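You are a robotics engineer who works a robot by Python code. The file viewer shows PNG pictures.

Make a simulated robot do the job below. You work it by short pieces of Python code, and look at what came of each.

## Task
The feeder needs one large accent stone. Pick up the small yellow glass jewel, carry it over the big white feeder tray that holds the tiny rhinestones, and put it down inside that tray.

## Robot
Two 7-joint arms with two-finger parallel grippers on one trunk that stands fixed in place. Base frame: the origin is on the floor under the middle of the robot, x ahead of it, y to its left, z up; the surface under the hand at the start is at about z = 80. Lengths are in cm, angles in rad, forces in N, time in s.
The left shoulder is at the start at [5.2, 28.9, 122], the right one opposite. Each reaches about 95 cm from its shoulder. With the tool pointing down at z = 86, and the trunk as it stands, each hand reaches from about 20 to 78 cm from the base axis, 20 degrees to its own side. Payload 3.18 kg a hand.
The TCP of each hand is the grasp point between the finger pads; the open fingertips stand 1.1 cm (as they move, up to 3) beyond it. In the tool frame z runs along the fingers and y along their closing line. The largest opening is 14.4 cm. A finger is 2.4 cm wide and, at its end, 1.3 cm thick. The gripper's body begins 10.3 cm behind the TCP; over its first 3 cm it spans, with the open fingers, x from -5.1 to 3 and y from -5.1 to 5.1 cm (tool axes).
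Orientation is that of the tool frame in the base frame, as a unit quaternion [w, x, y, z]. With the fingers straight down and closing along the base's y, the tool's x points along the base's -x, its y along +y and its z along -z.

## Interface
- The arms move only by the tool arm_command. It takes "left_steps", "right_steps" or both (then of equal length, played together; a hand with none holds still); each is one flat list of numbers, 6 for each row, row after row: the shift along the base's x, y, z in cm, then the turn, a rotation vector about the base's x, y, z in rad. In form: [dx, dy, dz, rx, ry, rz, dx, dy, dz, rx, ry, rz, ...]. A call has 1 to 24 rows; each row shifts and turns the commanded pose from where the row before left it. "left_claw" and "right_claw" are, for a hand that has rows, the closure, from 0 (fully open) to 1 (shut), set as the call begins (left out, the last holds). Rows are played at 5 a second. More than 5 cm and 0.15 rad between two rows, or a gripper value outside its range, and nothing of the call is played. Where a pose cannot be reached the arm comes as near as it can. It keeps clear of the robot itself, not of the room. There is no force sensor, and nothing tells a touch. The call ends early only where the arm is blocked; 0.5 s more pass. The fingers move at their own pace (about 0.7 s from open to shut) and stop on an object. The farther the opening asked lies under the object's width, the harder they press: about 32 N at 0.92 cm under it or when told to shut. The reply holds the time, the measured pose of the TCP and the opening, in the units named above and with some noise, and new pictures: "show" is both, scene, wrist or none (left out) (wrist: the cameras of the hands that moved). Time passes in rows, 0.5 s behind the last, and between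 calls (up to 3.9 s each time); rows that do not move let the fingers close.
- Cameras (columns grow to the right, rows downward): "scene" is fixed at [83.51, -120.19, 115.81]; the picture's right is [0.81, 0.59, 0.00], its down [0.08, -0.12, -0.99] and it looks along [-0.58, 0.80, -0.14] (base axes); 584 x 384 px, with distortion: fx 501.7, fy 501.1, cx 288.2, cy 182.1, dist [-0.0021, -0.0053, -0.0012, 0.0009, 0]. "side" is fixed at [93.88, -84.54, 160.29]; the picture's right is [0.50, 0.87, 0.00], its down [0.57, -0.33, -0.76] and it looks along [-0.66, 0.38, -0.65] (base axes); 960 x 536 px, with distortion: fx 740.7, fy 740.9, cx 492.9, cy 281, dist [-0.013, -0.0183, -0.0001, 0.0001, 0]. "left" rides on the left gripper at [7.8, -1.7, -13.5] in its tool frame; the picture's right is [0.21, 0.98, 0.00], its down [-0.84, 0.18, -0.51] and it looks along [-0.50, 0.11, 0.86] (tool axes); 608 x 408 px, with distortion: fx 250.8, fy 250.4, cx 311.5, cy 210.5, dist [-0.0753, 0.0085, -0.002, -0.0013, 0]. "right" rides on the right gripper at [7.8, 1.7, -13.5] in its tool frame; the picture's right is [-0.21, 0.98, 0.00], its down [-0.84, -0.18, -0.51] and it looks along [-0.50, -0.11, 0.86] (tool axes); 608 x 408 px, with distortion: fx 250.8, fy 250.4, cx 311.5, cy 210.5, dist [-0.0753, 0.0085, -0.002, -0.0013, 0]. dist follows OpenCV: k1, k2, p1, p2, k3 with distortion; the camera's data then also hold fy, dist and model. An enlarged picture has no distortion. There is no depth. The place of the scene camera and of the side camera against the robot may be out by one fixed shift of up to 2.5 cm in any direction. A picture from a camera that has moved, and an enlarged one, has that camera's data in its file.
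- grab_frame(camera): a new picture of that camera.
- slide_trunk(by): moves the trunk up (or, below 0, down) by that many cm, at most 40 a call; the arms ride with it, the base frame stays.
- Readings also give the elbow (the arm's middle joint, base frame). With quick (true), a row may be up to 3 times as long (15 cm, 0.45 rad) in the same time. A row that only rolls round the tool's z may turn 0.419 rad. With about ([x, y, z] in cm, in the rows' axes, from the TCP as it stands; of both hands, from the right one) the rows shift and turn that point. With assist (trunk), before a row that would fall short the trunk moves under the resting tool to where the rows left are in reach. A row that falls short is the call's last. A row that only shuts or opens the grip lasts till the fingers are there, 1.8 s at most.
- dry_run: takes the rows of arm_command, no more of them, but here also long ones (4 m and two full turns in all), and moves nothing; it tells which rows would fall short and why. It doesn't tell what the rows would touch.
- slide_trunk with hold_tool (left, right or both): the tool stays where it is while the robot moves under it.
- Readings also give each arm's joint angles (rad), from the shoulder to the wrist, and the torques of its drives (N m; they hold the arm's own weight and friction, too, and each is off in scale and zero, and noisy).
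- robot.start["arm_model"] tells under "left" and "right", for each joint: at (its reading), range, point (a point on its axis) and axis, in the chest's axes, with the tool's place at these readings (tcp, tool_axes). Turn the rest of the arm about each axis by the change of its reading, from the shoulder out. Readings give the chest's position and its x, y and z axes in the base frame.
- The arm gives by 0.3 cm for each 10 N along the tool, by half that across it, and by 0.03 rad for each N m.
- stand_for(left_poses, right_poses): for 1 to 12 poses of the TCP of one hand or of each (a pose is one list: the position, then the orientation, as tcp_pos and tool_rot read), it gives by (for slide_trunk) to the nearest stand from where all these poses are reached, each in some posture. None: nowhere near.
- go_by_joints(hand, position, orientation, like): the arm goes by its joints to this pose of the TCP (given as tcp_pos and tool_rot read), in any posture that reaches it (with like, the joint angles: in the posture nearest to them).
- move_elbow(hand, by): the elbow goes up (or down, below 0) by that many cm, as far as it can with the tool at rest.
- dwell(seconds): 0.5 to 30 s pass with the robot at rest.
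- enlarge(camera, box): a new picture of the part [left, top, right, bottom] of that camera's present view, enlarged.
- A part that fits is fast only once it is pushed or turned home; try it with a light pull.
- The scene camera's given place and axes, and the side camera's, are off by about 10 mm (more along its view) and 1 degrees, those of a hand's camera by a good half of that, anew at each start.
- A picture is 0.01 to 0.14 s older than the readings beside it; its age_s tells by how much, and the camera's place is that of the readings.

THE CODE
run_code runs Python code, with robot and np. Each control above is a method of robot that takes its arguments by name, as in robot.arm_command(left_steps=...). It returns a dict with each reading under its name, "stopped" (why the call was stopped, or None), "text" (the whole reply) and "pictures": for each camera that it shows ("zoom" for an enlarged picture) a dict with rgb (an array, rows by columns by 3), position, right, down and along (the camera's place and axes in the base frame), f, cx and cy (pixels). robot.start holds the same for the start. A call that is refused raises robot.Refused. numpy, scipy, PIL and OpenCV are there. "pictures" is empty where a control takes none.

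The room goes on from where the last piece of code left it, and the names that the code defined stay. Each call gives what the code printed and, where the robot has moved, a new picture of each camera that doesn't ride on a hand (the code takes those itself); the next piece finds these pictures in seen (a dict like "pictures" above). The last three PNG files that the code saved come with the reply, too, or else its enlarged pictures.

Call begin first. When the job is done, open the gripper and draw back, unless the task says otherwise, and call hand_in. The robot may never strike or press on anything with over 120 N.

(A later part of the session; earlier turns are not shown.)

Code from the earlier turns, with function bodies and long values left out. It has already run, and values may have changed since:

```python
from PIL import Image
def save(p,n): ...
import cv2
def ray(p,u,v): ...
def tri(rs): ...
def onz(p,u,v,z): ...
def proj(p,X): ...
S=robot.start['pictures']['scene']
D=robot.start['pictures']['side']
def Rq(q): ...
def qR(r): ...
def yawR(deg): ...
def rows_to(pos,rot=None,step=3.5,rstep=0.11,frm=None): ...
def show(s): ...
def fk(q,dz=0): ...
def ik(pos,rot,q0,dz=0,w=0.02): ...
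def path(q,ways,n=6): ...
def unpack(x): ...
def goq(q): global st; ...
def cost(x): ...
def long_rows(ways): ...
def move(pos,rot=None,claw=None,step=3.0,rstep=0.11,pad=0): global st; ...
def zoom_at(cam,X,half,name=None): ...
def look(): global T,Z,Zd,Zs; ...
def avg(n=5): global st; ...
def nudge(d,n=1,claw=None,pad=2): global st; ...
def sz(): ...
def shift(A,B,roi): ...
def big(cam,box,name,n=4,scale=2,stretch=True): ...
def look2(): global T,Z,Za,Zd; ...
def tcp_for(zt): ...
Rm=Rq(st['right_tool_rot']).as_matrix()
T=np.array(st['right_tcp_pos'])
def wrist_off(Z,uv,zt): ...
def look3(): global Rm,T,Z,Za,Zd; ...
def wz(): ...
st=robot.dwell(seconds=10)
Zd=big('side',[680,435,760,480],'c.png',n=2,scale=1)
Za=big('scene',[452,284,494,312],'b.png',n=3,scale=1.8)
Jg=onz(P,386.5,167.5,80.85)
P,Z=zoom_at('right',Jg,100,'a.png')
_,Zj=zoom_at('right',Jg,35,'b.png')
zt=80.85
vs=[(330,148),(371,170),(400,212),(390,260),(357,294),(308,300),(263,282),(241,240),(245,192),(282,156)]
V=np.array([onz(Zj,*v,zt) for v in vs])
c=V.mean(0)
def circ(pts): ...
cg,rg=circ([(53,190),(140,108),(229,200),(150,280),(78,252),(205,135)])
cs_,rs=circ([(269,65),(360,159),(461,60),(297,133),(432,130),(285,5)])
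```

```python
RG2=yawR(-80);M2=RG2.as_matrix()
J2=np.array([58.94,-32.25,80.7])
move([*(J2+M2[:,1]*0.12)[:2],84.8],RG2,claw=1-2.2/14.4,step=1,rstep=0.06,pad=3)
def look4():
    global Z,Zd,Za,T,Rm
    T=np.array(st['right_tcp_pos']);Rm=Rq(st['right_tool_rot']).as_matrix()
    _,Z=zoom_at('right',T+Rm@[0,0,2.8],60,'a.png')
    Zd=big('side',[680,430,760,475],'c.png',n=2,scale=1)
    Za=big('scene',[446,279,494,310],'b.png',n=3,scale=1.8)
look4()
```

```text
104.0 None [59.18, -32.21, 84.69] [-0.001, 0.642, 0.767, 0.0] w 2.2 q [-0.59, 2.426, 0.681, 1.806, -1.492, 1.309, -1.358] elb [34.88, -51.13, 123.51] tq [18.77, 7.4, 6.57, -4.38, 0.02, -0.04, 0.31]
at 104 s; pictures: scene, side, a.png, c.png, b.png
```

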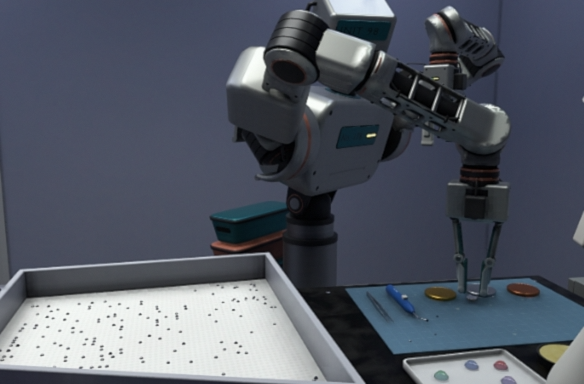

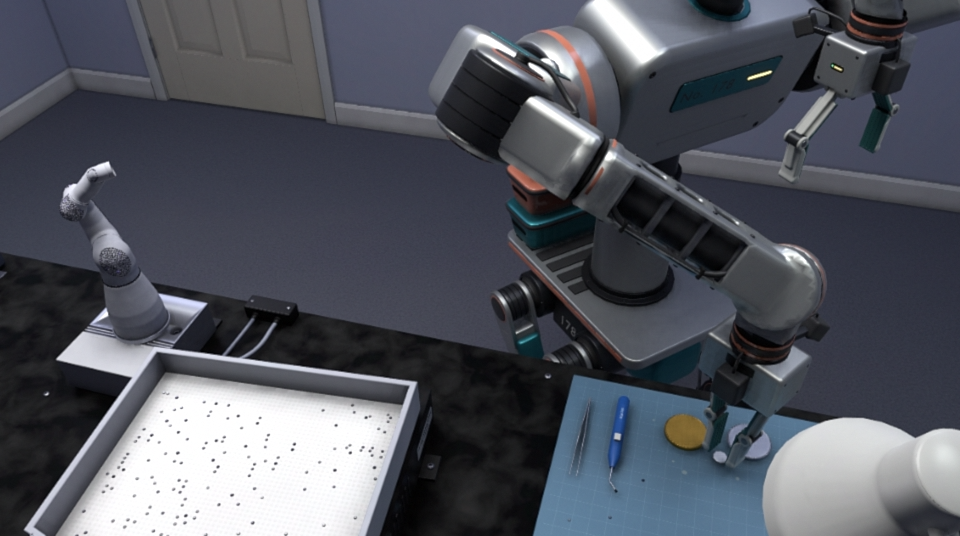

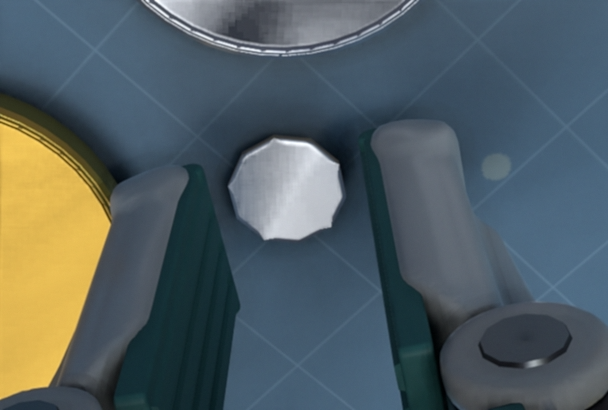

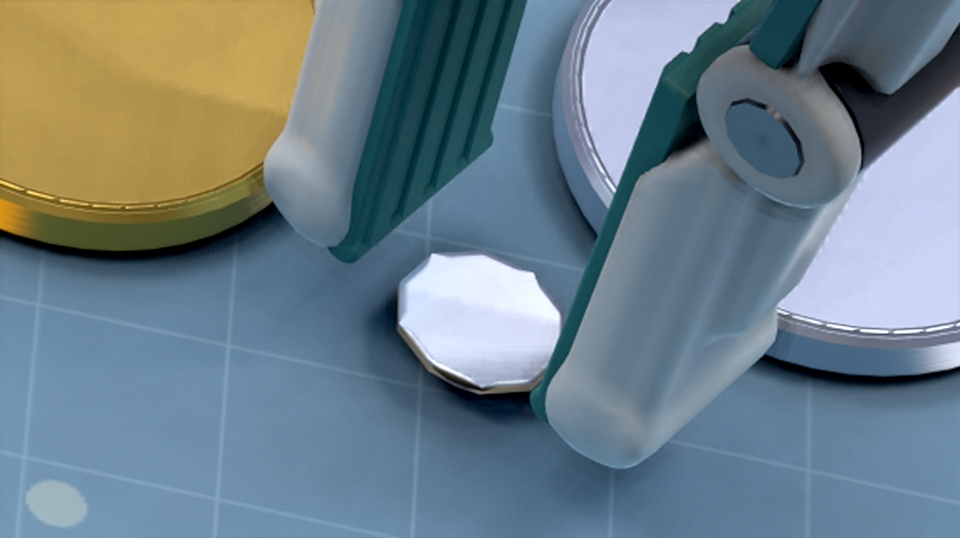

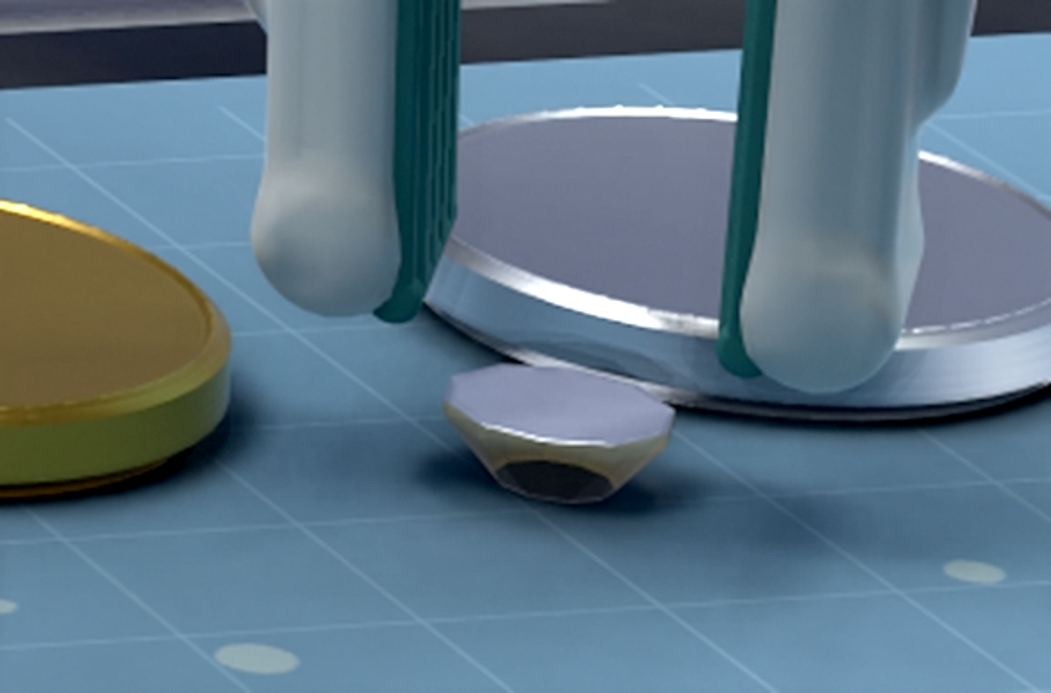

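```python
off=wrist_off(Z,(286,189),1.1);print(off)
nudge(list(Rm[:,0]*np.clip(off[0],-.2,.2)+Rm[:,1]*np.clip(off[1]+0.1,-.1,.1)+[0,0,-0.6]),3,pad=1)
nudge([0,0,-1.0],6,pad=3)
look4()
```

```text
[ 0.09 -0.2   1.1 ]
[np.float64(-0.1112380952238839), np.float64(0.07031237722764215), np.float64(-0.5997391975522727)] None [59.07, -32.22, 84.12] [0.0, 0.642, 0.767, 0.001] w 2.2 tq [17.44, 7.65, 6.41, -4.52, -0.07, -0.01, 0.38]
[0, 0, -1.0] None [59.11, -32.07, 83.22] [0.0, 0.642, 0.767, 0.001] w 2.2 tq [17.09, 7.42, 5.74, -3.63, 0.0, -0.08, 0.26]
at 107 s; pictures: scene, side, a.png, c.png, b.png
```

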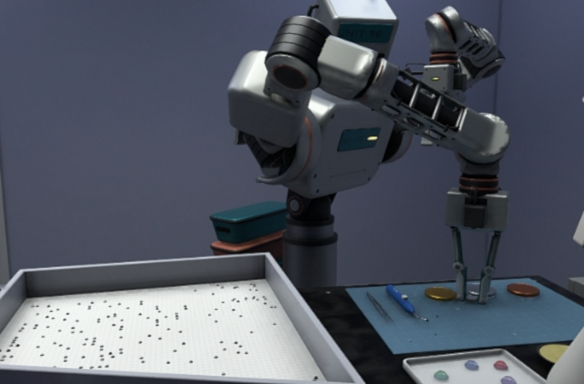

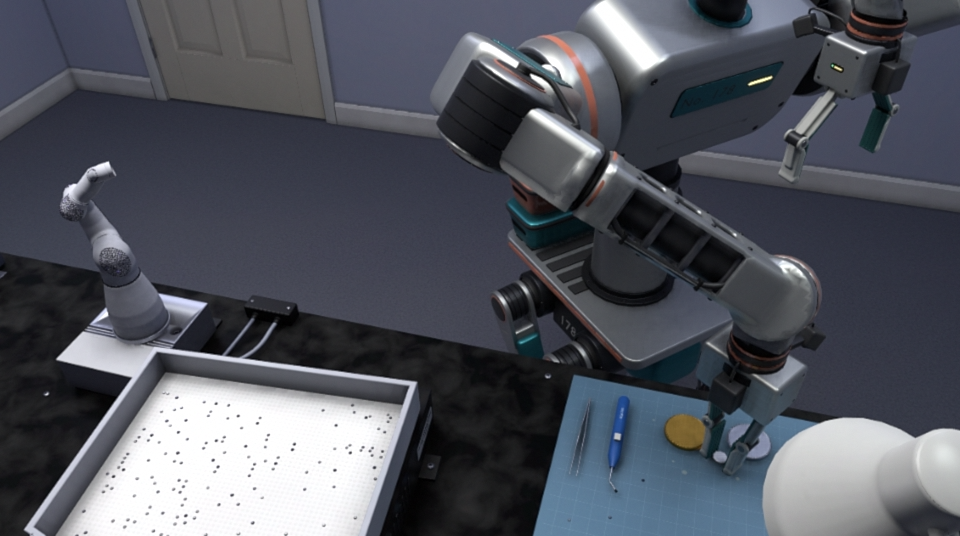

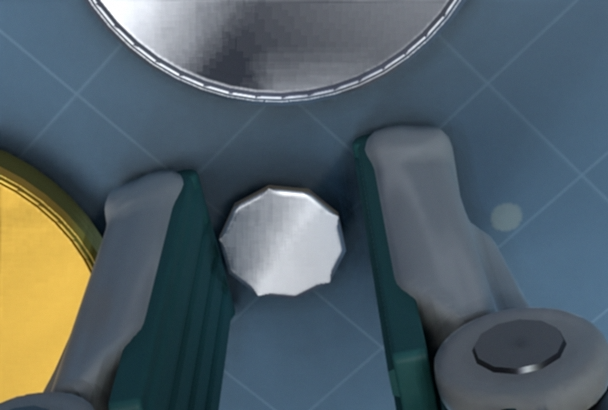

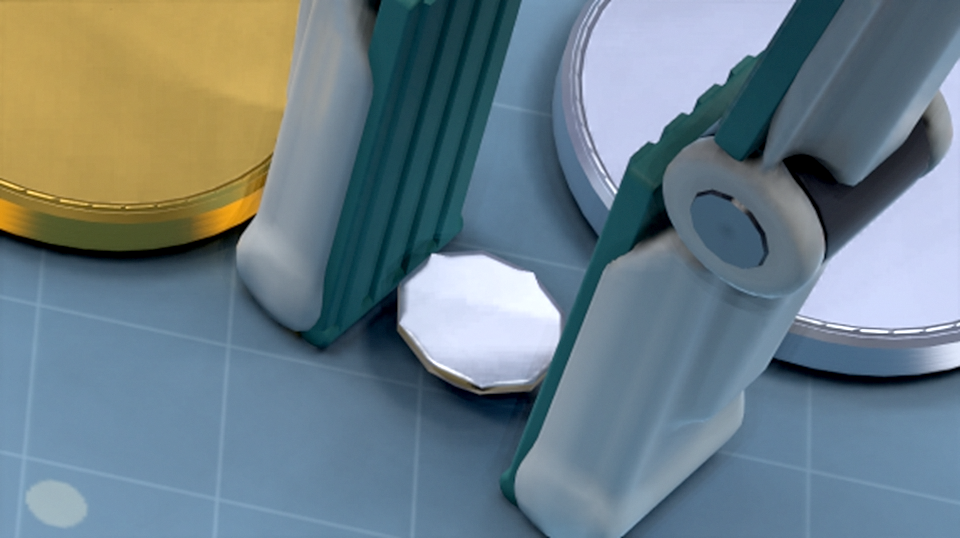

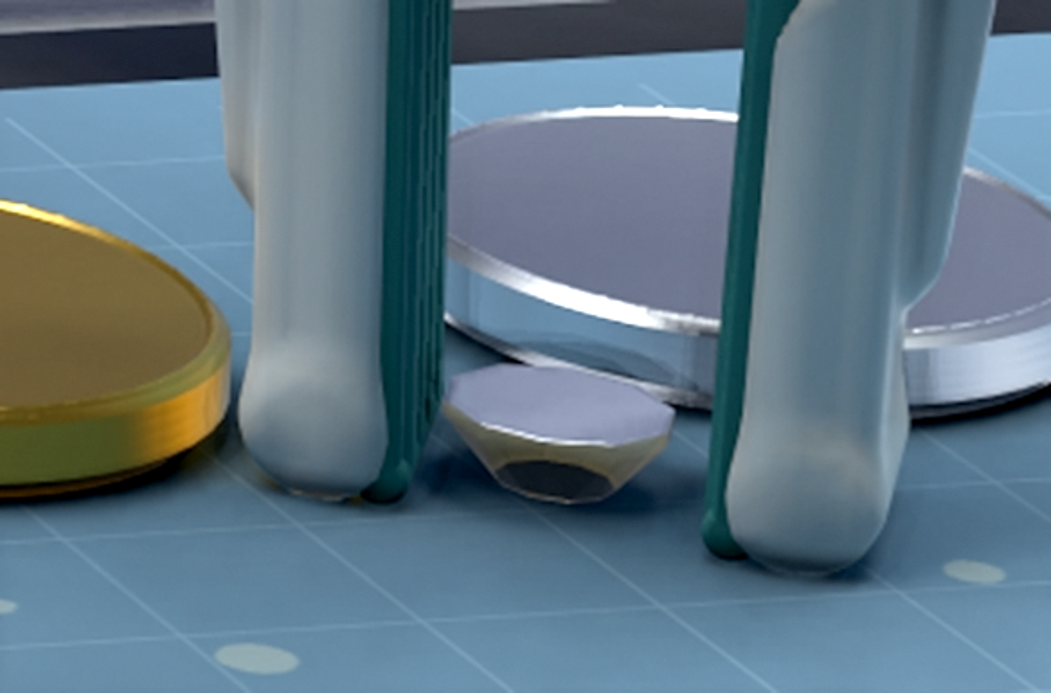

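```python
nudge([0,0,0.08],1,pad=1)
nudge([0,0,0],claw=1-1.15/14.4,pad=6)
nudge([0,0,1.2],6,pad=2)
look4()
```

```text
[0, 0, 0.08] None [59.11, -32.07, 83.22] [0.0, 0.642, 0.767, 0.001] w 2.2 tq [17.68, 6.88, 6.07, -4.02, 0.02, 0.05, 0.32]
[0, 0, 0] None [59.1, -32.07, 83.25] [-0.001, 0.642, 0.767, 0.0] w 1.73 tq [17.93, 7.34, 6.69, -4.17, -0.03, 0.0, 0.34]
[0, 0, 1.2] None [59.07, -32.08, 84.41] [-0.001, 0.642, 0.767, 0.0] w 1.73 tq [18.21, 7.36, 6.51, -4.86, 0.03, 0.14, 0.23]
at 112 s; pictures: scene, side, a.png, c.png, b.png
```

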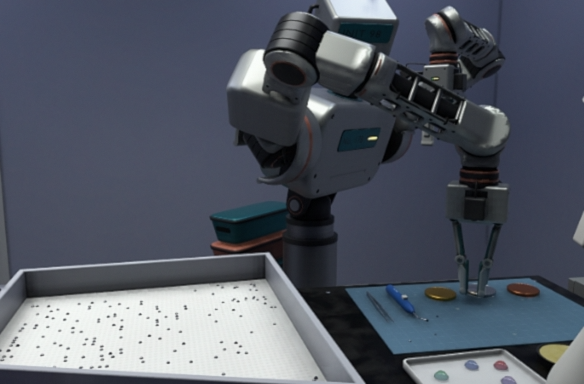

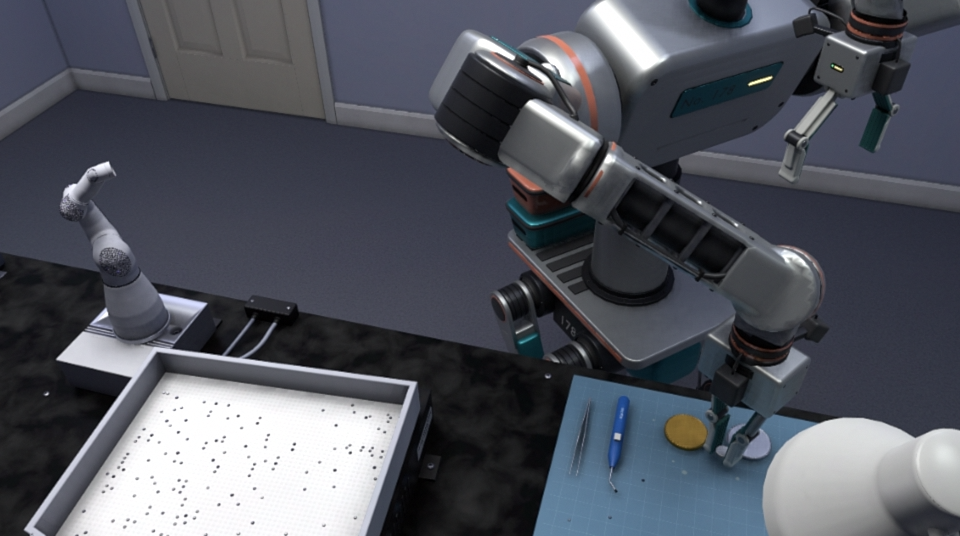

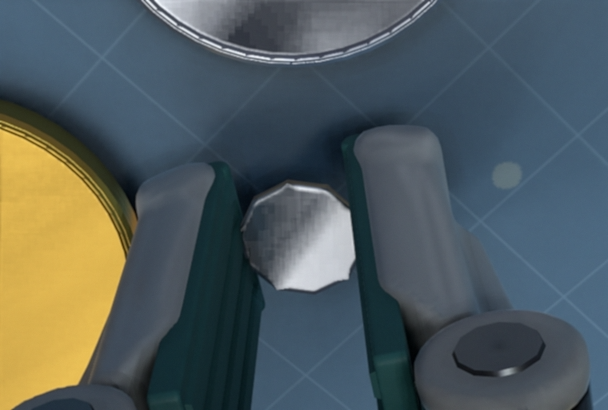

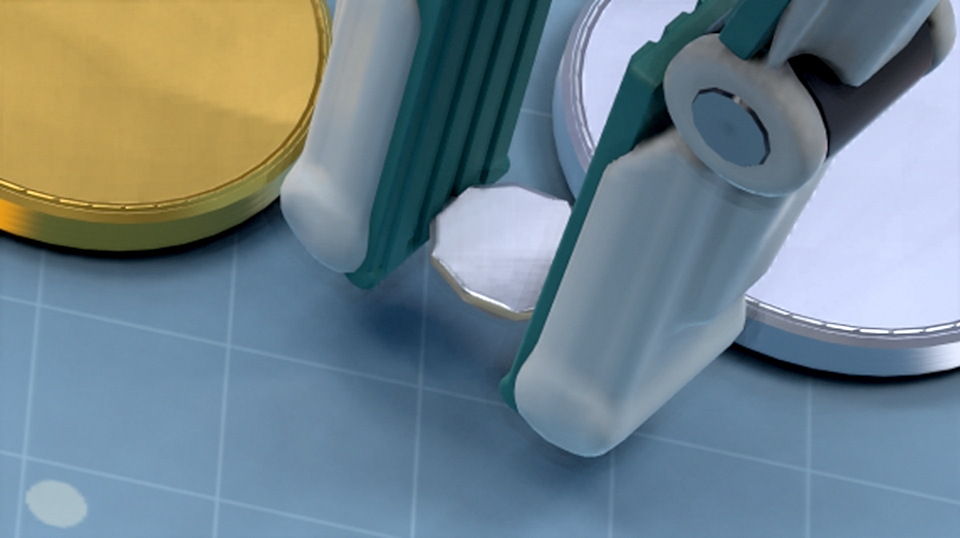

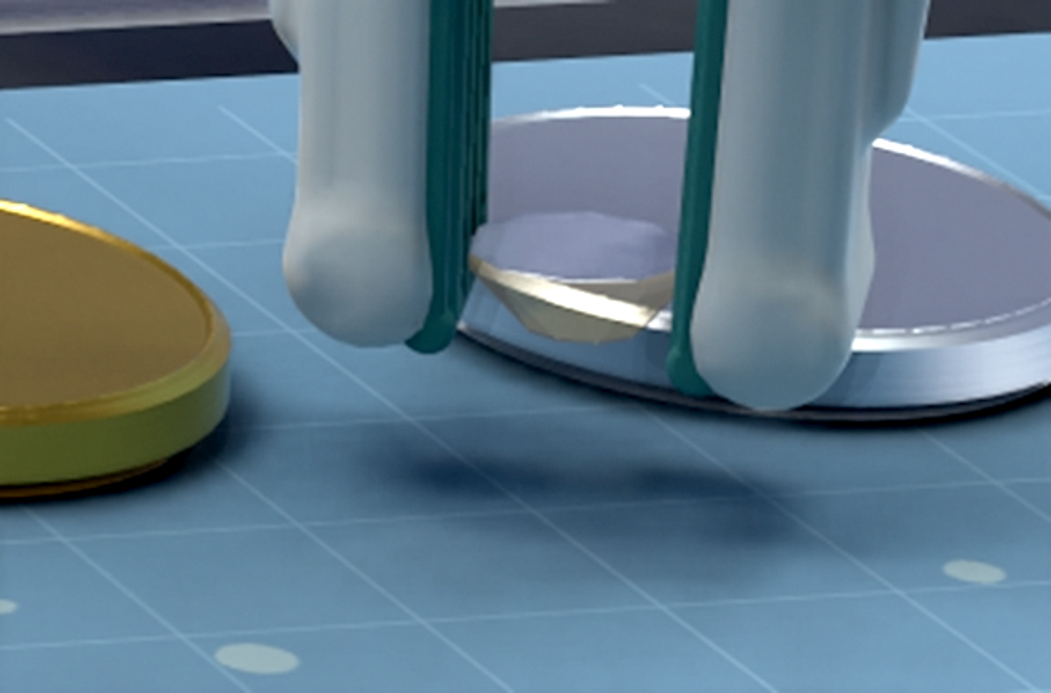

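```python
W0=wz()
move([59.5,-38,85.5],yawR(-100),step=0.7,rstep=0.04)
W1=wz();print(shift(W0,W1,(250,150,350,280)))
if abs(st['right_grip_width']-1.73)<0.1 and not st['stopped']:
    move([54,-44,92],yawR(-100),step=0.8)
W2=wz();print(shift(W0,W2,(250,150,350,280)))
Image.fromarray(np.hstack([W0['rgb'],W1['rgb'],W2['rgb']])).save('a.png')
print(robot.dry_run(right_steps=long_rows([([48,-52,100],yawR(-100)),([41,-78,100],yawR(-110)),([41,-78,91],yawR(-110))]))['text'])
```

```text
113.8 None [59.4, -37.9, 85.57] [0.002, 0.765, 0.644, 0.002] w 1.73 q [-0.497, 2.328, 0.607, 1.782, -1.508, 1.361, -1.157] elb [32.43, -54.09, 123.03] tq [16.45, 9.21, 6.72, -4.38, -0.09, 0.02, 0.32]
[-24  -4]
116.9 None [54.1, -44.1, 91.74] [0.001, 0.765, 0.644, -0.001] w 1.73 q [-0.192, 2.171, 0.452, 1.876, -1.56, 1.553, -1.332] elb [24.39, -57.97, 124.36] tq [13.76, 14.04, 6.72, -4.93, -0.04, 0.02, 0.32]
[-24  -3]
every row is in reach
at 117 s; pictures: scene, side, a.png
```

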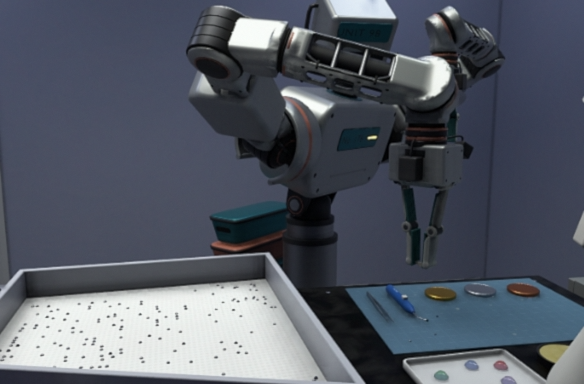

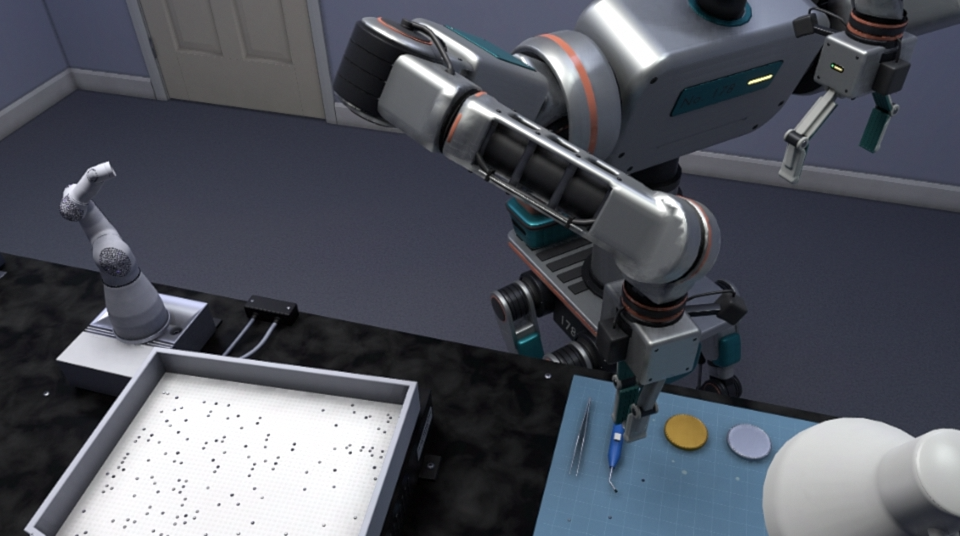

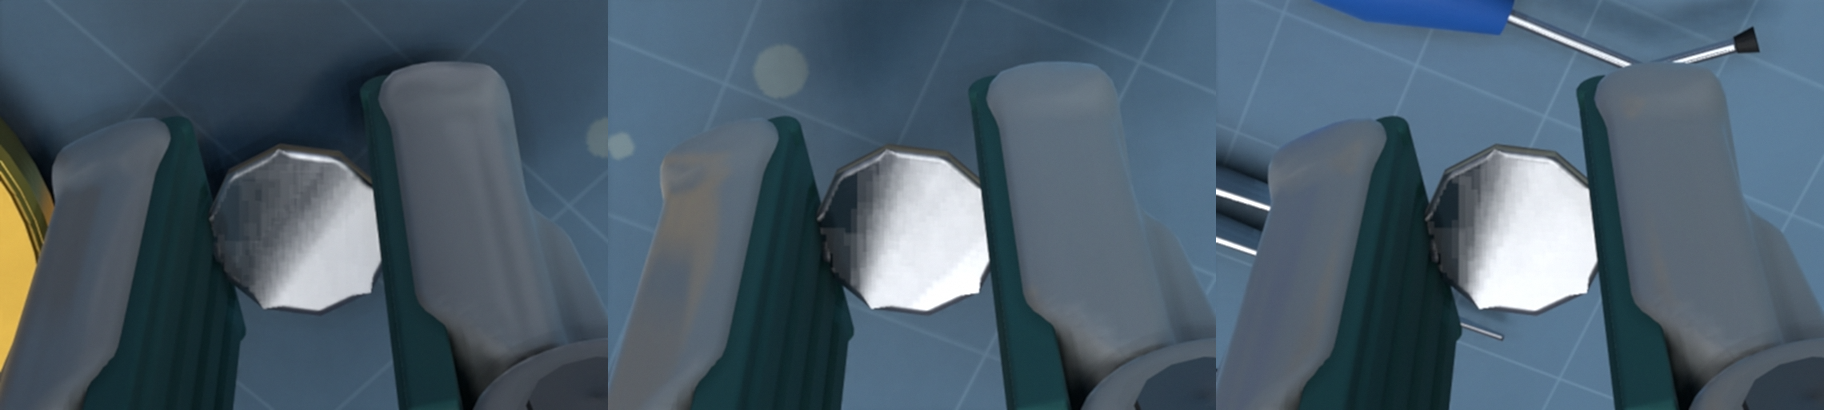

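```python
def held(): return abs(st['right_grip_width']-1.73)<0.1 and not st['stopped']
tv=[]
move([49,-51,100],yawR(-100),step=0.9)
if held(): move([43,-71,100],yawR(-110),step=1.0,pad=2)
P1=robot.grab_frame(camera='right')['pictures']['right'];save(P1,'a.png');tv.append(P1)
if held(): move([41,-78,99],yawR(-110),step=1.0,pad=2)
P2=robot.grab_frame(camera='right')['pictures']['right'];save(P2,'b.png');tv.append(P2)
```

```text
120.1 None [48.9, -50.97, 100.1] [0.001, 0.768, 0.64, 0.0] w 1.73 q [0.185, 2.084, 0.253, 1.841, -1.646, 1.861, -1.621] elb [16.52, -60.37, 125.01] tq [9.9, 18.67, 6.05, -5.17, -0.12, 0.07, 0.22]
125.0 None [43.12, -70.84, 100.14] [-0.001, 0.819, 0.574, -0.002] w 1.73 q [0.525, 2.016, -0.239, 1.48, -1.791, 1.981, -2.061] elb [10.68, -61.96, 122.27] tq [6.82, 24.52, 6.62, -3.86, -0.12, -0.05, 0.37]
127.1 None [41.06, -78.09, 98.66] [0.001, 0.819, 0.574, 0.0] w 1.73 q [0.522, 1.99, -0.318, 1.278, -1.803, 1.97, -2.265] elb [11.18, -62.36, 120.92] tq [5.98, 26.66, 6.62, -4.24, -0.09, -0.11, 0.28]
at 127 s; pictures: scene, side, a.png, b.png
```

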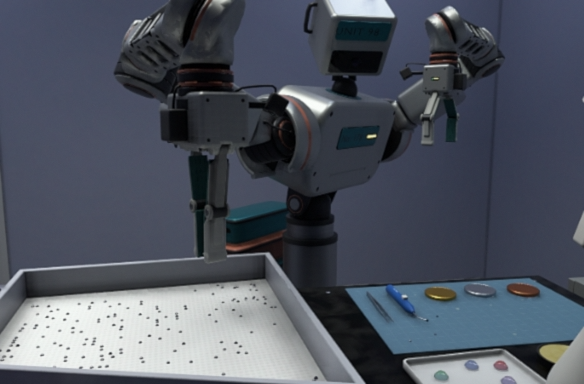

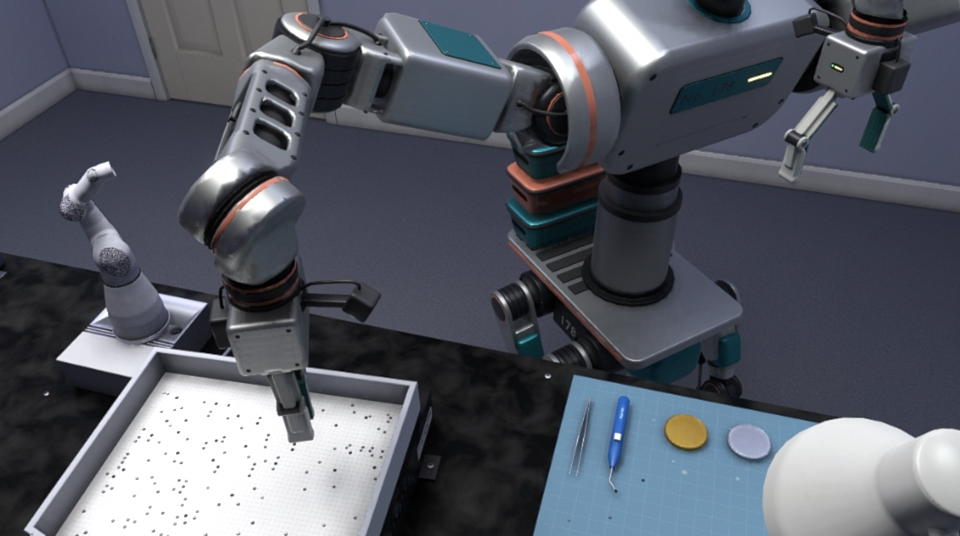

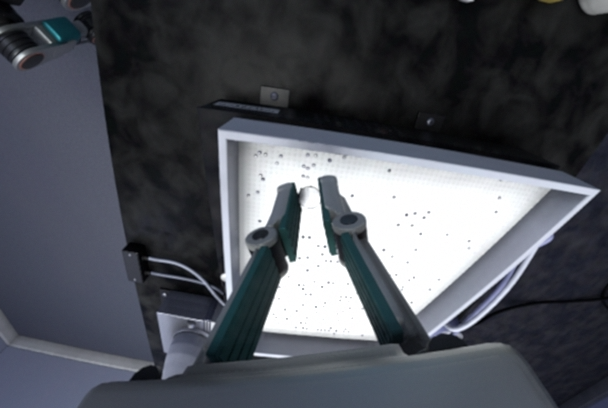

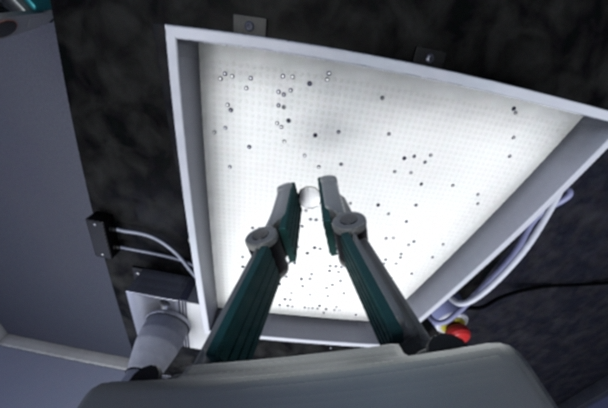

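```python
for a_,b_ in [((389.5,170.5),(382,97.5)),((499.5,197.5),(513,109)),((407,214),(404,158)),((238,141),(198,42)),((219,128),(166,26))]:
    print(tri([ray(P1,*a_),ray(P2,*b_)]))
ZF=89.5
_,Zt=zoom_at('right',[43,-76,ZF],130,'a.png')
# top view
def topview(P,z,name,x0=28,x1=58,y0=-92,y1=-62,s=30):
    xs=np.arange(x0,x1,1/s);ys=np.arange(y1,y0,-1/s);X,Y=np.meshgrid(xs,ys)
    q=np.stack([X,Y,np.full_like(X,z)],-1)-P['position'];c=q@np.array([P['right'],P['down'],P['along']]).T
    u=(P['f']*c[...,0]/c[...,2]+P['cx']).astype(np.float32);v=(P['f']*c[...,1]/c[...,2]+P['cy']).astype(np.float32)
    im=cv2.remap(P['rgb'],u,v,cv2.INTER_LINEAR)
    for g in range(30,58,5): cv2.line(im,((g-x0)*s,0),((g-x0)*s,12),(255,0,0),1);cv2.putText(im,str(g),((g-x0)*s+2,24),0,0.5,(255,0,0))
    for g in range(-90,-62,5): cv2.line(im,(0,(y1-g)*s),(12,(y1-g)*s),(255,0,0),1);cv2.putText(im,str(g),(14,(y1-g)*s),0,0.5,(255,0,0))
    Image.fromarray(im).save(name)
topview(Zt,ZF,'b.png')
```

```text
(array([ 49.12, -76.62,  89.3 ]), [0.05, 0.05])
(array([ 55.64, -80.42,  95.59]), [0.24, 0.24])
(array([ 48.77, -82.94,  88.85]), [0.07, 0.07])
(array([ 39.28, -65.86,  92.42]), [0.19, 0.19])
(array([ 38.45, -64.09,  92.64]), [0.07, 0.07])
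at 127 s; pictures: a.png, b.png
```

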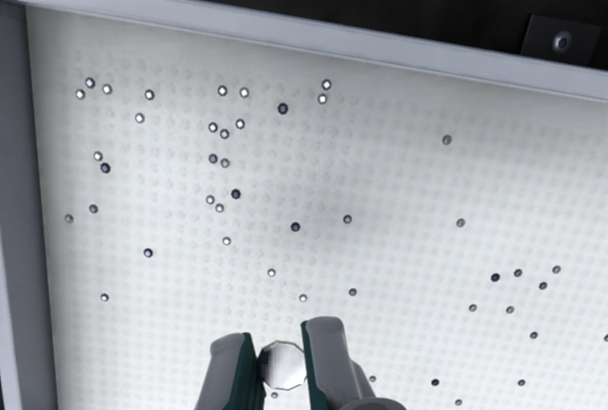

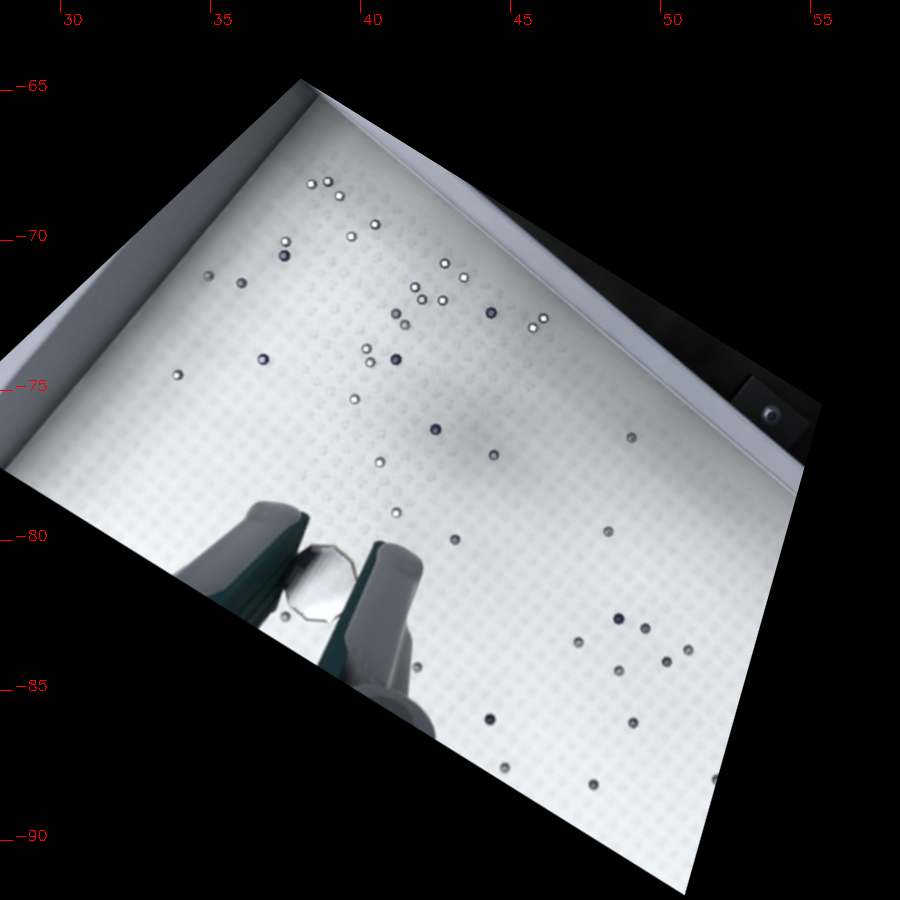

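```python
print(robot.dry_run(right_steps=long_rows([([44,-82,95.5],yawR(-110)),([44,-82,91],yawR(-110)),([44,-82,103],yawR(-110))]))['text'])
move([44.1,-82,95.5],yawR(-110),step=0.8,pad=3)
_,Zu=zoom_at('right',[44.5,-82,ZF],130,'a.png')
st_px=[(295.5,227),(347.5,219),(460.5,223),(352.5,292),(495,277),(518,272.5),(473,308),(510,309.5),(534,335),(303,298),(447,140)]
g=cv2.GaussianBlur(cv2.cvtColor(Zu['rgb'],cv2.COLOR_RGB2GRAY).astype(np.float32),(0,0),2.5)
g0=cv2.GaussianBlur(cv2.cvtColor(Zt['rgb'],cv2.COLOR_RGB2GRAY).astype(np.float32),(0,0),2.5)
for p in st_px:
    X=onz(Zt,*p,89.2);u,v=proj(Zu,X)
    if 16<u<590 and 16<v<392:
        w=g[int(v)-14:int(v)+15,int(u)-14:int(u)+15];iy,ix=np.unravel_index(w.argmin(),w.shape)
        print(p,(int(u)-14+ix,int(v)-14+iy),tri([ray(Zt,*p),ray(Zu,int(u)-14+ix,int(v)-14+iy)]))
```

```text
every row is in reach
129.4 None [44.13, -81.98, 95.84] [0.001, 0.819, 0.574, -0.001] w 1.73 q [0.145, 1.95, -0.066, 1.03, -1.747, 1.909, -2.361] elb [16.4, -62.8, 119.43] tq [8.24, 28.21, 6.27, -3.98, 0.04, 0.01, 0.27]
(295.5, 227) (np.int64(165), np.int64(102)) (array([ 42.53, -76.33,  89.41]), [0.03, 0.03])
(347.5, 219) (np.int64(226), np.int64(92)) (array([ 44.49, -77.15,  89.48]), [0.03, 0.03])
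(460.5, 223) (np.int64(363), np.int64(97)) (array([ 48.31, -79.75,  89.38]), [0.04, 0.04])
(352.5, 292) (np.int64(242), np.int64(181)) (array([ 43.17, -80.  ,  89.39]), [0.04, 0.04])
(495, 277) (np.int64(410), np.int64(164)) (array([ 48.66, -82.71,  89.28]), [0.02, 0.02])
(518, 272.5) (np.int64(436), np.int64(158)) (array([ 49.53, -82.92,  89.5 ]), [0.03, 0.03])
(473, 308) (np.int64(386), np.int64(200)) (array([ 47.3 , -83.38,  89.54]), [0.04, 0.04])
(510, 309.5) (np.int64(430), np.int64(202)) (array([ 48.65, -84.31,  89.54]), [0.04, 0.04])
(534, 335) (np.int64(461), np.int64(233)) (array([ 49.14, -86.12,  89.44]), [0.03, 0.03])
(303, 298) (np.int64(185), np.int64(187)) (array([ 41.2 , -79.13,  89.24]), [0.06, 0.06])
at 129 s; pictures: scene, side, a.png
```

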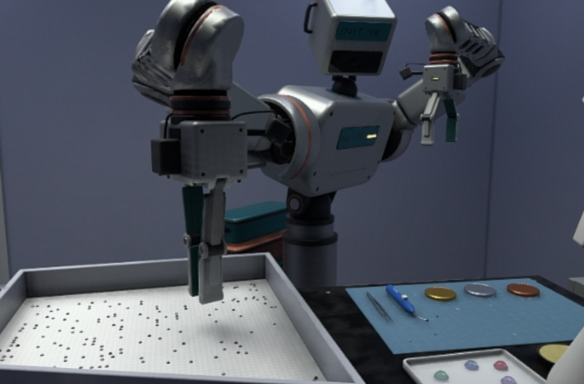

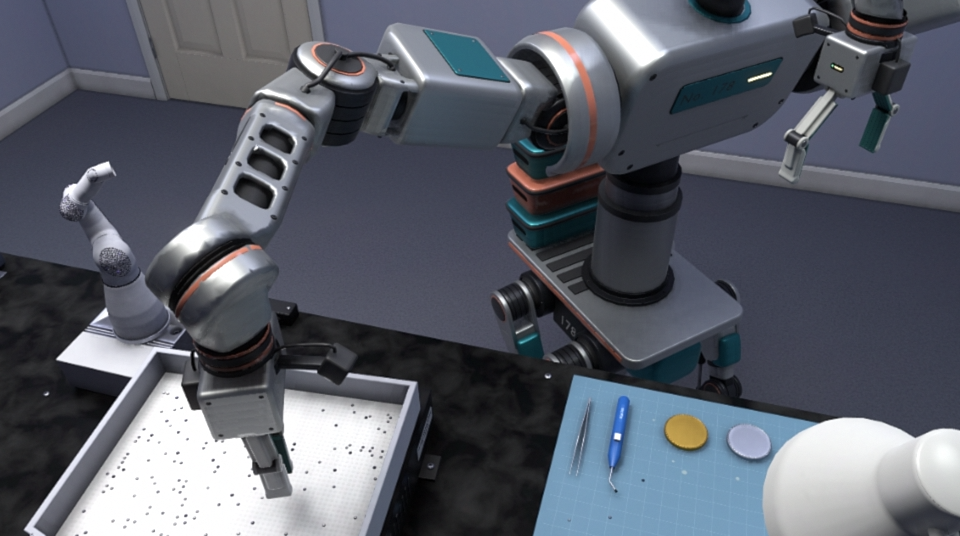

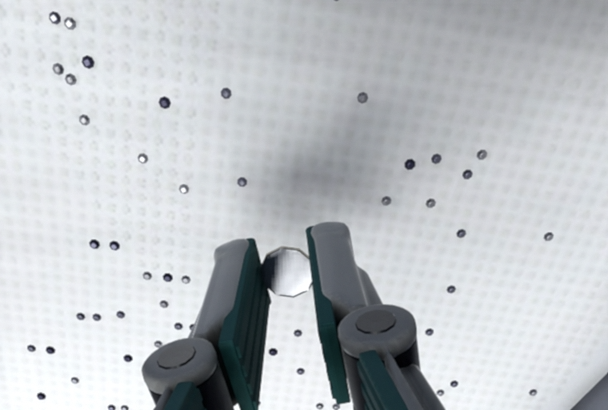

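```python
nudge([0,0,92.8-st['right_tcp_pos'][2]],6,pad=3)
P=robot.grab_frame(camera='scene')['pictures']['scene'];u,v=proj(P,np.array(st['right_tcp_pos'])+[0.5,0.4,-1.3]);print(u,v)
BOX=[int(u-32),int(v-21),int(u+32),int(v+21)]
A=sz();save(A,'b.png')
_,Z=zoom_at('right',np.array(st['right_tcp_pos'])+[0,0,-2.8],80,'a.png')
p0,t0=avg(3)
q=np.array(st['right_joint angles'])
print(A['f']/62,'px/cm')
```

```text
[0, 0, -3.0400000000000063] None [44.19, -81.97, 92.78] [0.001, 0.819, 0.574, -0.001] w 1.73 tq [8.48, 27.46, 6.49, -3.96, 0.01, 0.11, 0.3]
213.02835521659185 325.66984502093175
pos [ 44.19 -81.96  92.79] sd [0. 0. 0.] tq [ 8.59 28.02  6.06 -3.85 -0.07  0.02  0.29] sd [0.1  0.34 0.09 0.08 0.03 0.02 0.03] w 1.73
73.5725806451613 px/cm
at 133 s; pictures: scene, side, b.png, a.png
```

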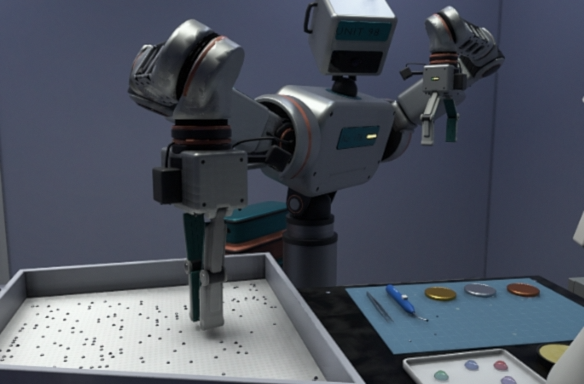

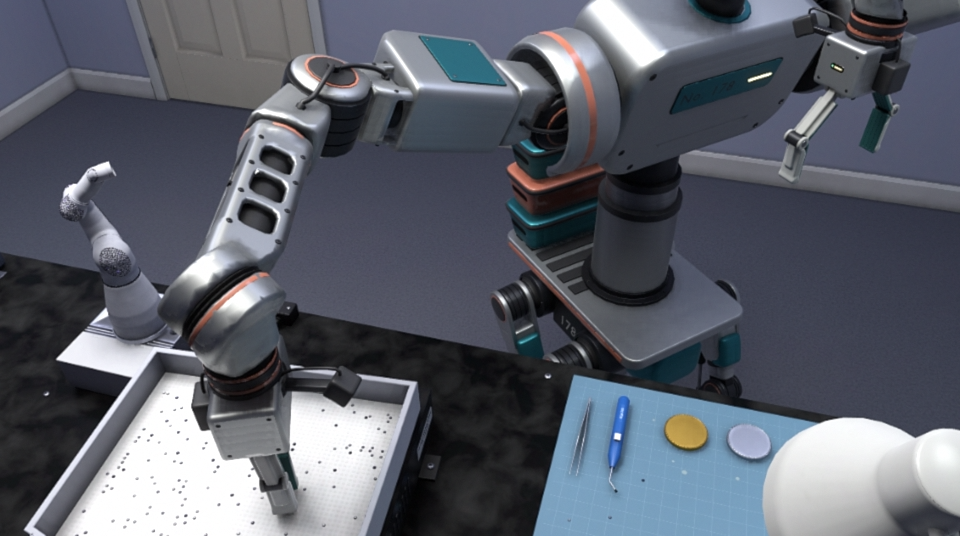

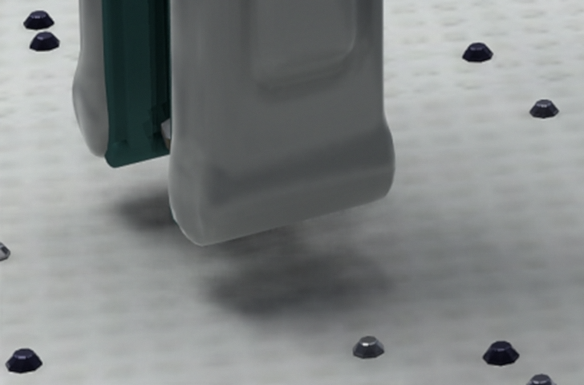

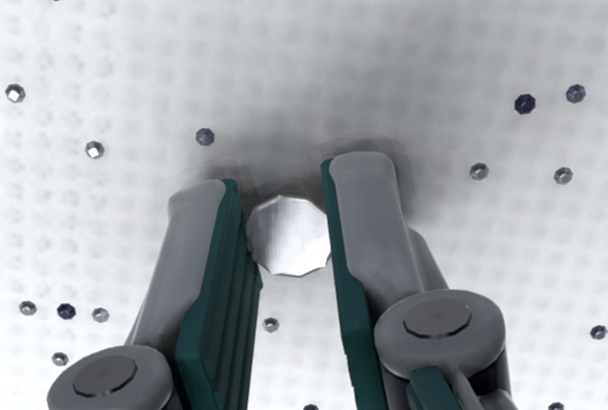

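```python
prev=A;tot=0
def tipshift(a,b,tot):
    y=int(tot);return shift(a,b,(180,170+y,300,250+y))
for k in range(10):
    nudge([0,0,-0.25 if k<1 else -0.12]);B=sz();s=tipshift(prev,B,tot);tot+=s[1];prev=B
    print('    step px',s,'total cm %.2f'%(tot/68))
    if k>=1 and (s[1]<2.5 or st['right_joint torques'][1]<25.8): break
save(B,'b.png')
avg(3)
_,Z=zoom_at('right',np.array(st['right_tcp_pos'])+[0,0,-2.8],80,'a.png')
```

```text
[0, 0, -0.25] None [44.05, -82.04, 92.54] [0.001, 0.819, 0.574, -0.001] w 1.73 tq [9.09, 27.29, 5.65, -3.6, -0.02, -0.01, 0.39]
    step px [ 1 24] total cm 0.35
[0, 0, -0.12] None [44.06, -81.98, 92.44] [0.001, 0.819, 0.574, -0.001] w 1.73 tq [8.76, 27.71, 5.98, -3.63, -0.04, -0.03, 0.33]
    step px [-1.71  4.95] total cm 0.43
[0, 0, -0.12] None [44.13, -82.04, 92.33] [0.001, 0.819, 0.574, -0.001] w 1.73 tq [8.76, 27.23, 5.94, -4.06, -0.04, -0.01, 0.39]
    step px [-0.52  6.01] total cm 0.51
[0, 0, -0.12] None [44.01, -82.03, 92.17] [0.001, 0.819, 0.574, -0.001] w 1.73 tq [8.85, 27.08, 6.12, -3.83, -0.1, -0.08, 0.3]
    step px [-0.57  8.11] total cm 0.63
[0, 0, -0.12] None [44.01, -82.07, 92.12] [0.001, 0.819, 0.574, -0.001] w 1.73 tq [8.64, 27.18, 5.79, -3.65, -0.05, -0.02, 0.34]
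    step px [-1.84  9.92] total cm 0.78
[0, 0, -0.12] None [44.0, -82.05, 92.1] [0.001, 0.819, 0.574, -0.001] w 1.73 tq [7.54, 26.58, 6.0, -3.77, 0.08, 0.1, 0.25]
    step px [0.38 0.25] total cm 0.78
pos [ 44.   -82.05  92.1 ] sd [0. 0. 0.] tq [ 8.07 26.72  5.68 -3.47  0.02  0.07  0.3 ] sd [0.11 0.24 0.27 0.09 0.   0.02 0.03] w 1.73
at 139 s; pictures: scene, side, b.png, a.png
```

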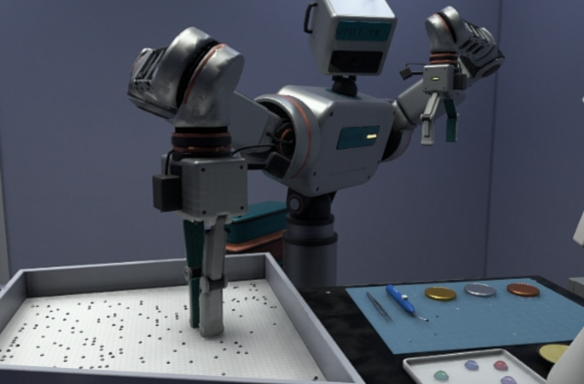

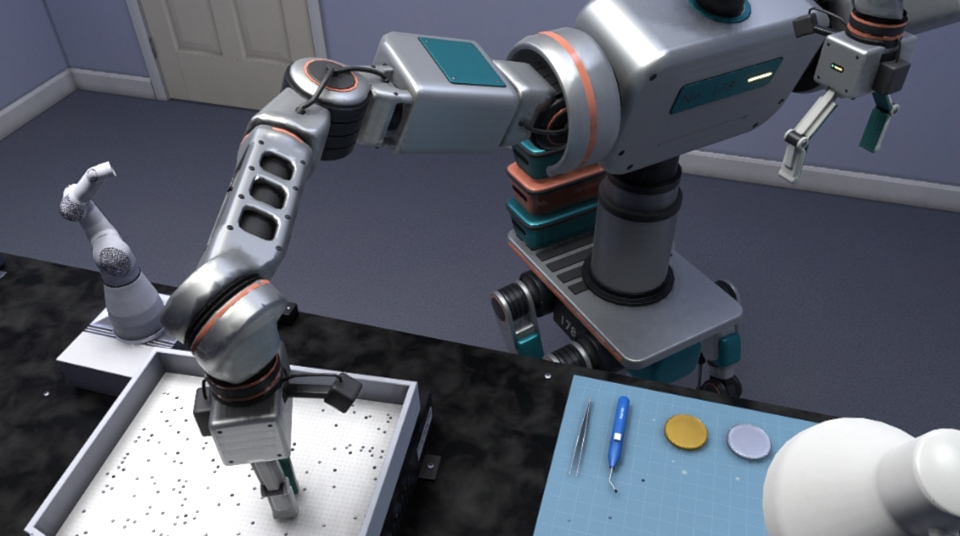

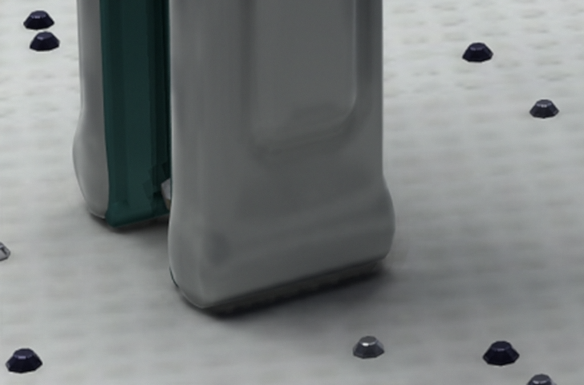

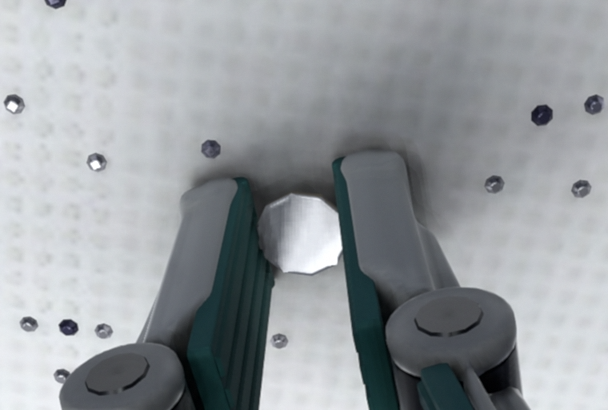

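```python
nudge([0,0,0],claw=1-2.6/14.4,pad=5)
nudge([0,0,1.5],5,pad=1)
_,Z=zoom_at('right',np.array(st['right_tcp_pos'])+[0,0,-3.5],80,'a.png')
nudge([0,0,9],6,pad=1)
save(sz(),'b.png')
```

```text
[0, 0, 0] None [44.01, -82.04, 92.17] [0.001, 0.819, 0.574, 0.003] w 2.58 tq [7.03, 25.66, 4.79, -3.65, 0.01, 0.15, 0.3]
[0, 0, 1.5] None [44.14, -82.05, 93.34] [0.002, 0.82, 0.573, 0.004] w 2.58 tq [9.2, 28.0, 5.81, -3.41, -0.11, 0.1, 0.21]
[0, 0, 9] None [44.15, -82.01, 102.4] [0.002, 0.82, 0.573, 0.004] w 2.58 tq [8.88, 26.24, 4.26, -5.15, 0.05, 0.12, 0.25]
at 143 s; pictures: scene, side, a.png, b.png
```

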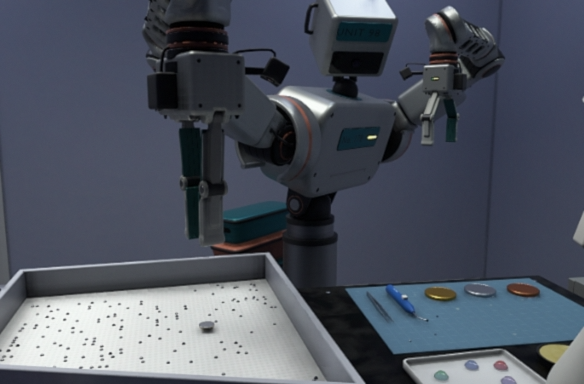

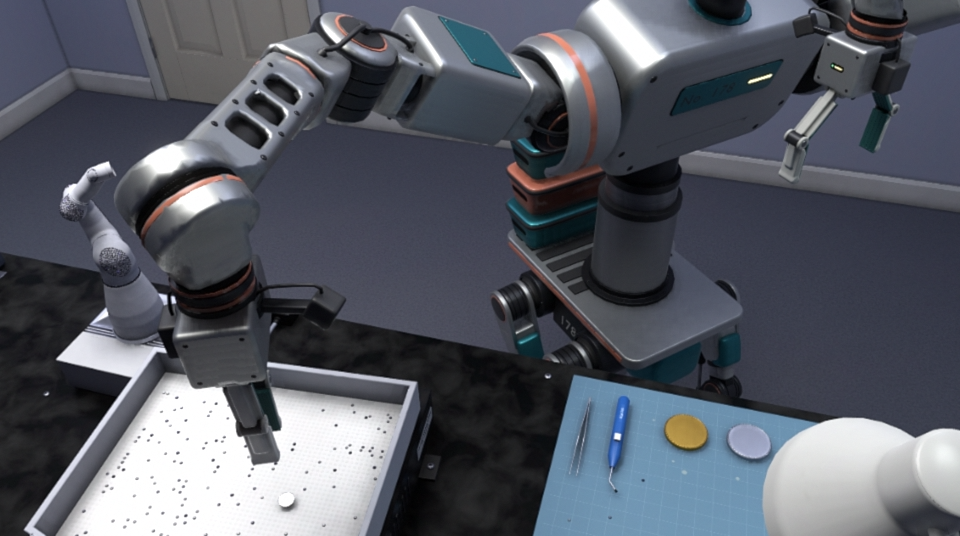

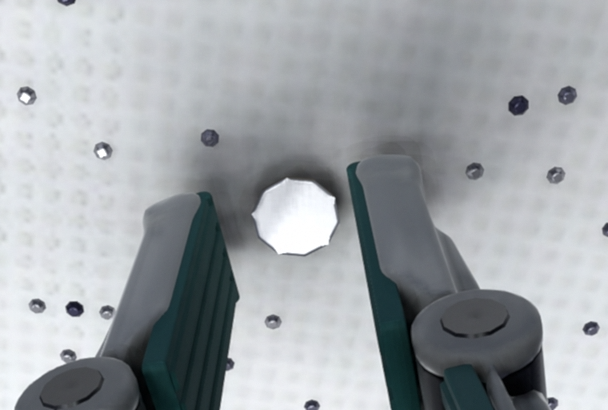

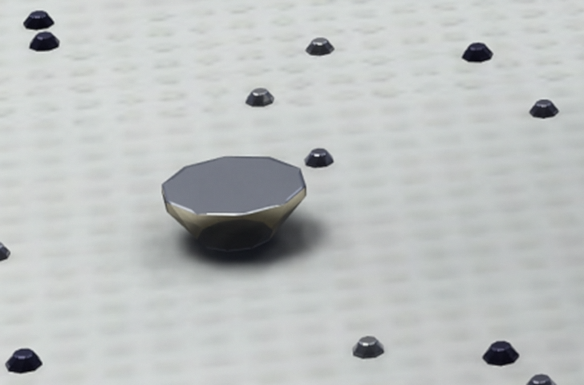

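```python
move([44,-58,110],yawR(-90),step=2.5)
nudge([0,0,0],claw=0.0,pad=4)
st=robot.dwell(seconds=3);show(st)
save(sz(),'b.png')
D1=robot.grab_frame(camera='side')['pictures']['side'];S1=robot.grab_frame(camera='scene')['pictures']['scene']
d=np.abs(D1['rgb'].astype(int)-D['rgb']).max(2);d2=np.abs(S1['rgb'].astype(int)-S['rgb']).max(2)
im=np.zeros((536,960+584),np.uint8);im[:,:960]=np.clip(d*3,0,255);im[:384,960:]=np.clip(d2*3,0,255);Image.fromarray(im).save('c.png')
save(robot.grab_frame(camera='right')['pictures']['right'],'a.png')
```

```text
146.2 None [43.88, -58.03, 110.13] [-0.003, 0.706, 0.708, -0.003] w 2.58 q [0.463, 2.192, 0.045, 1.644, -1.676, 2.143, -2.229] elb [10.98, -58.71, 128.21] tq [6.17, 19.04, 6.13, -5.41, 0.1, 0.05, 0.24]
[0, 0, 0] None [44.05, -57.87, 110.19] [-0.004, 0.706, 0.708, -0.003] w 14.34 tq [6.84, 19.22, 6.22, -5.25, -0.07, 0.05, 0.28]
151.1 None [44.05, -57.87, 110.19] [-0.004, 0.706, 0.708, -0.003] w 14.34 q [0.457, 2.192, 0.047, 1.642, -1.674, 2.142, -2.229] elb [11.3, -58.12, 128.34] tq [6.97, 19.29, 6.41, -5.4, -0.05, 0.09, 0.31]
at 151 s; pictures: scene, side, b.png, c.png, a.png
```

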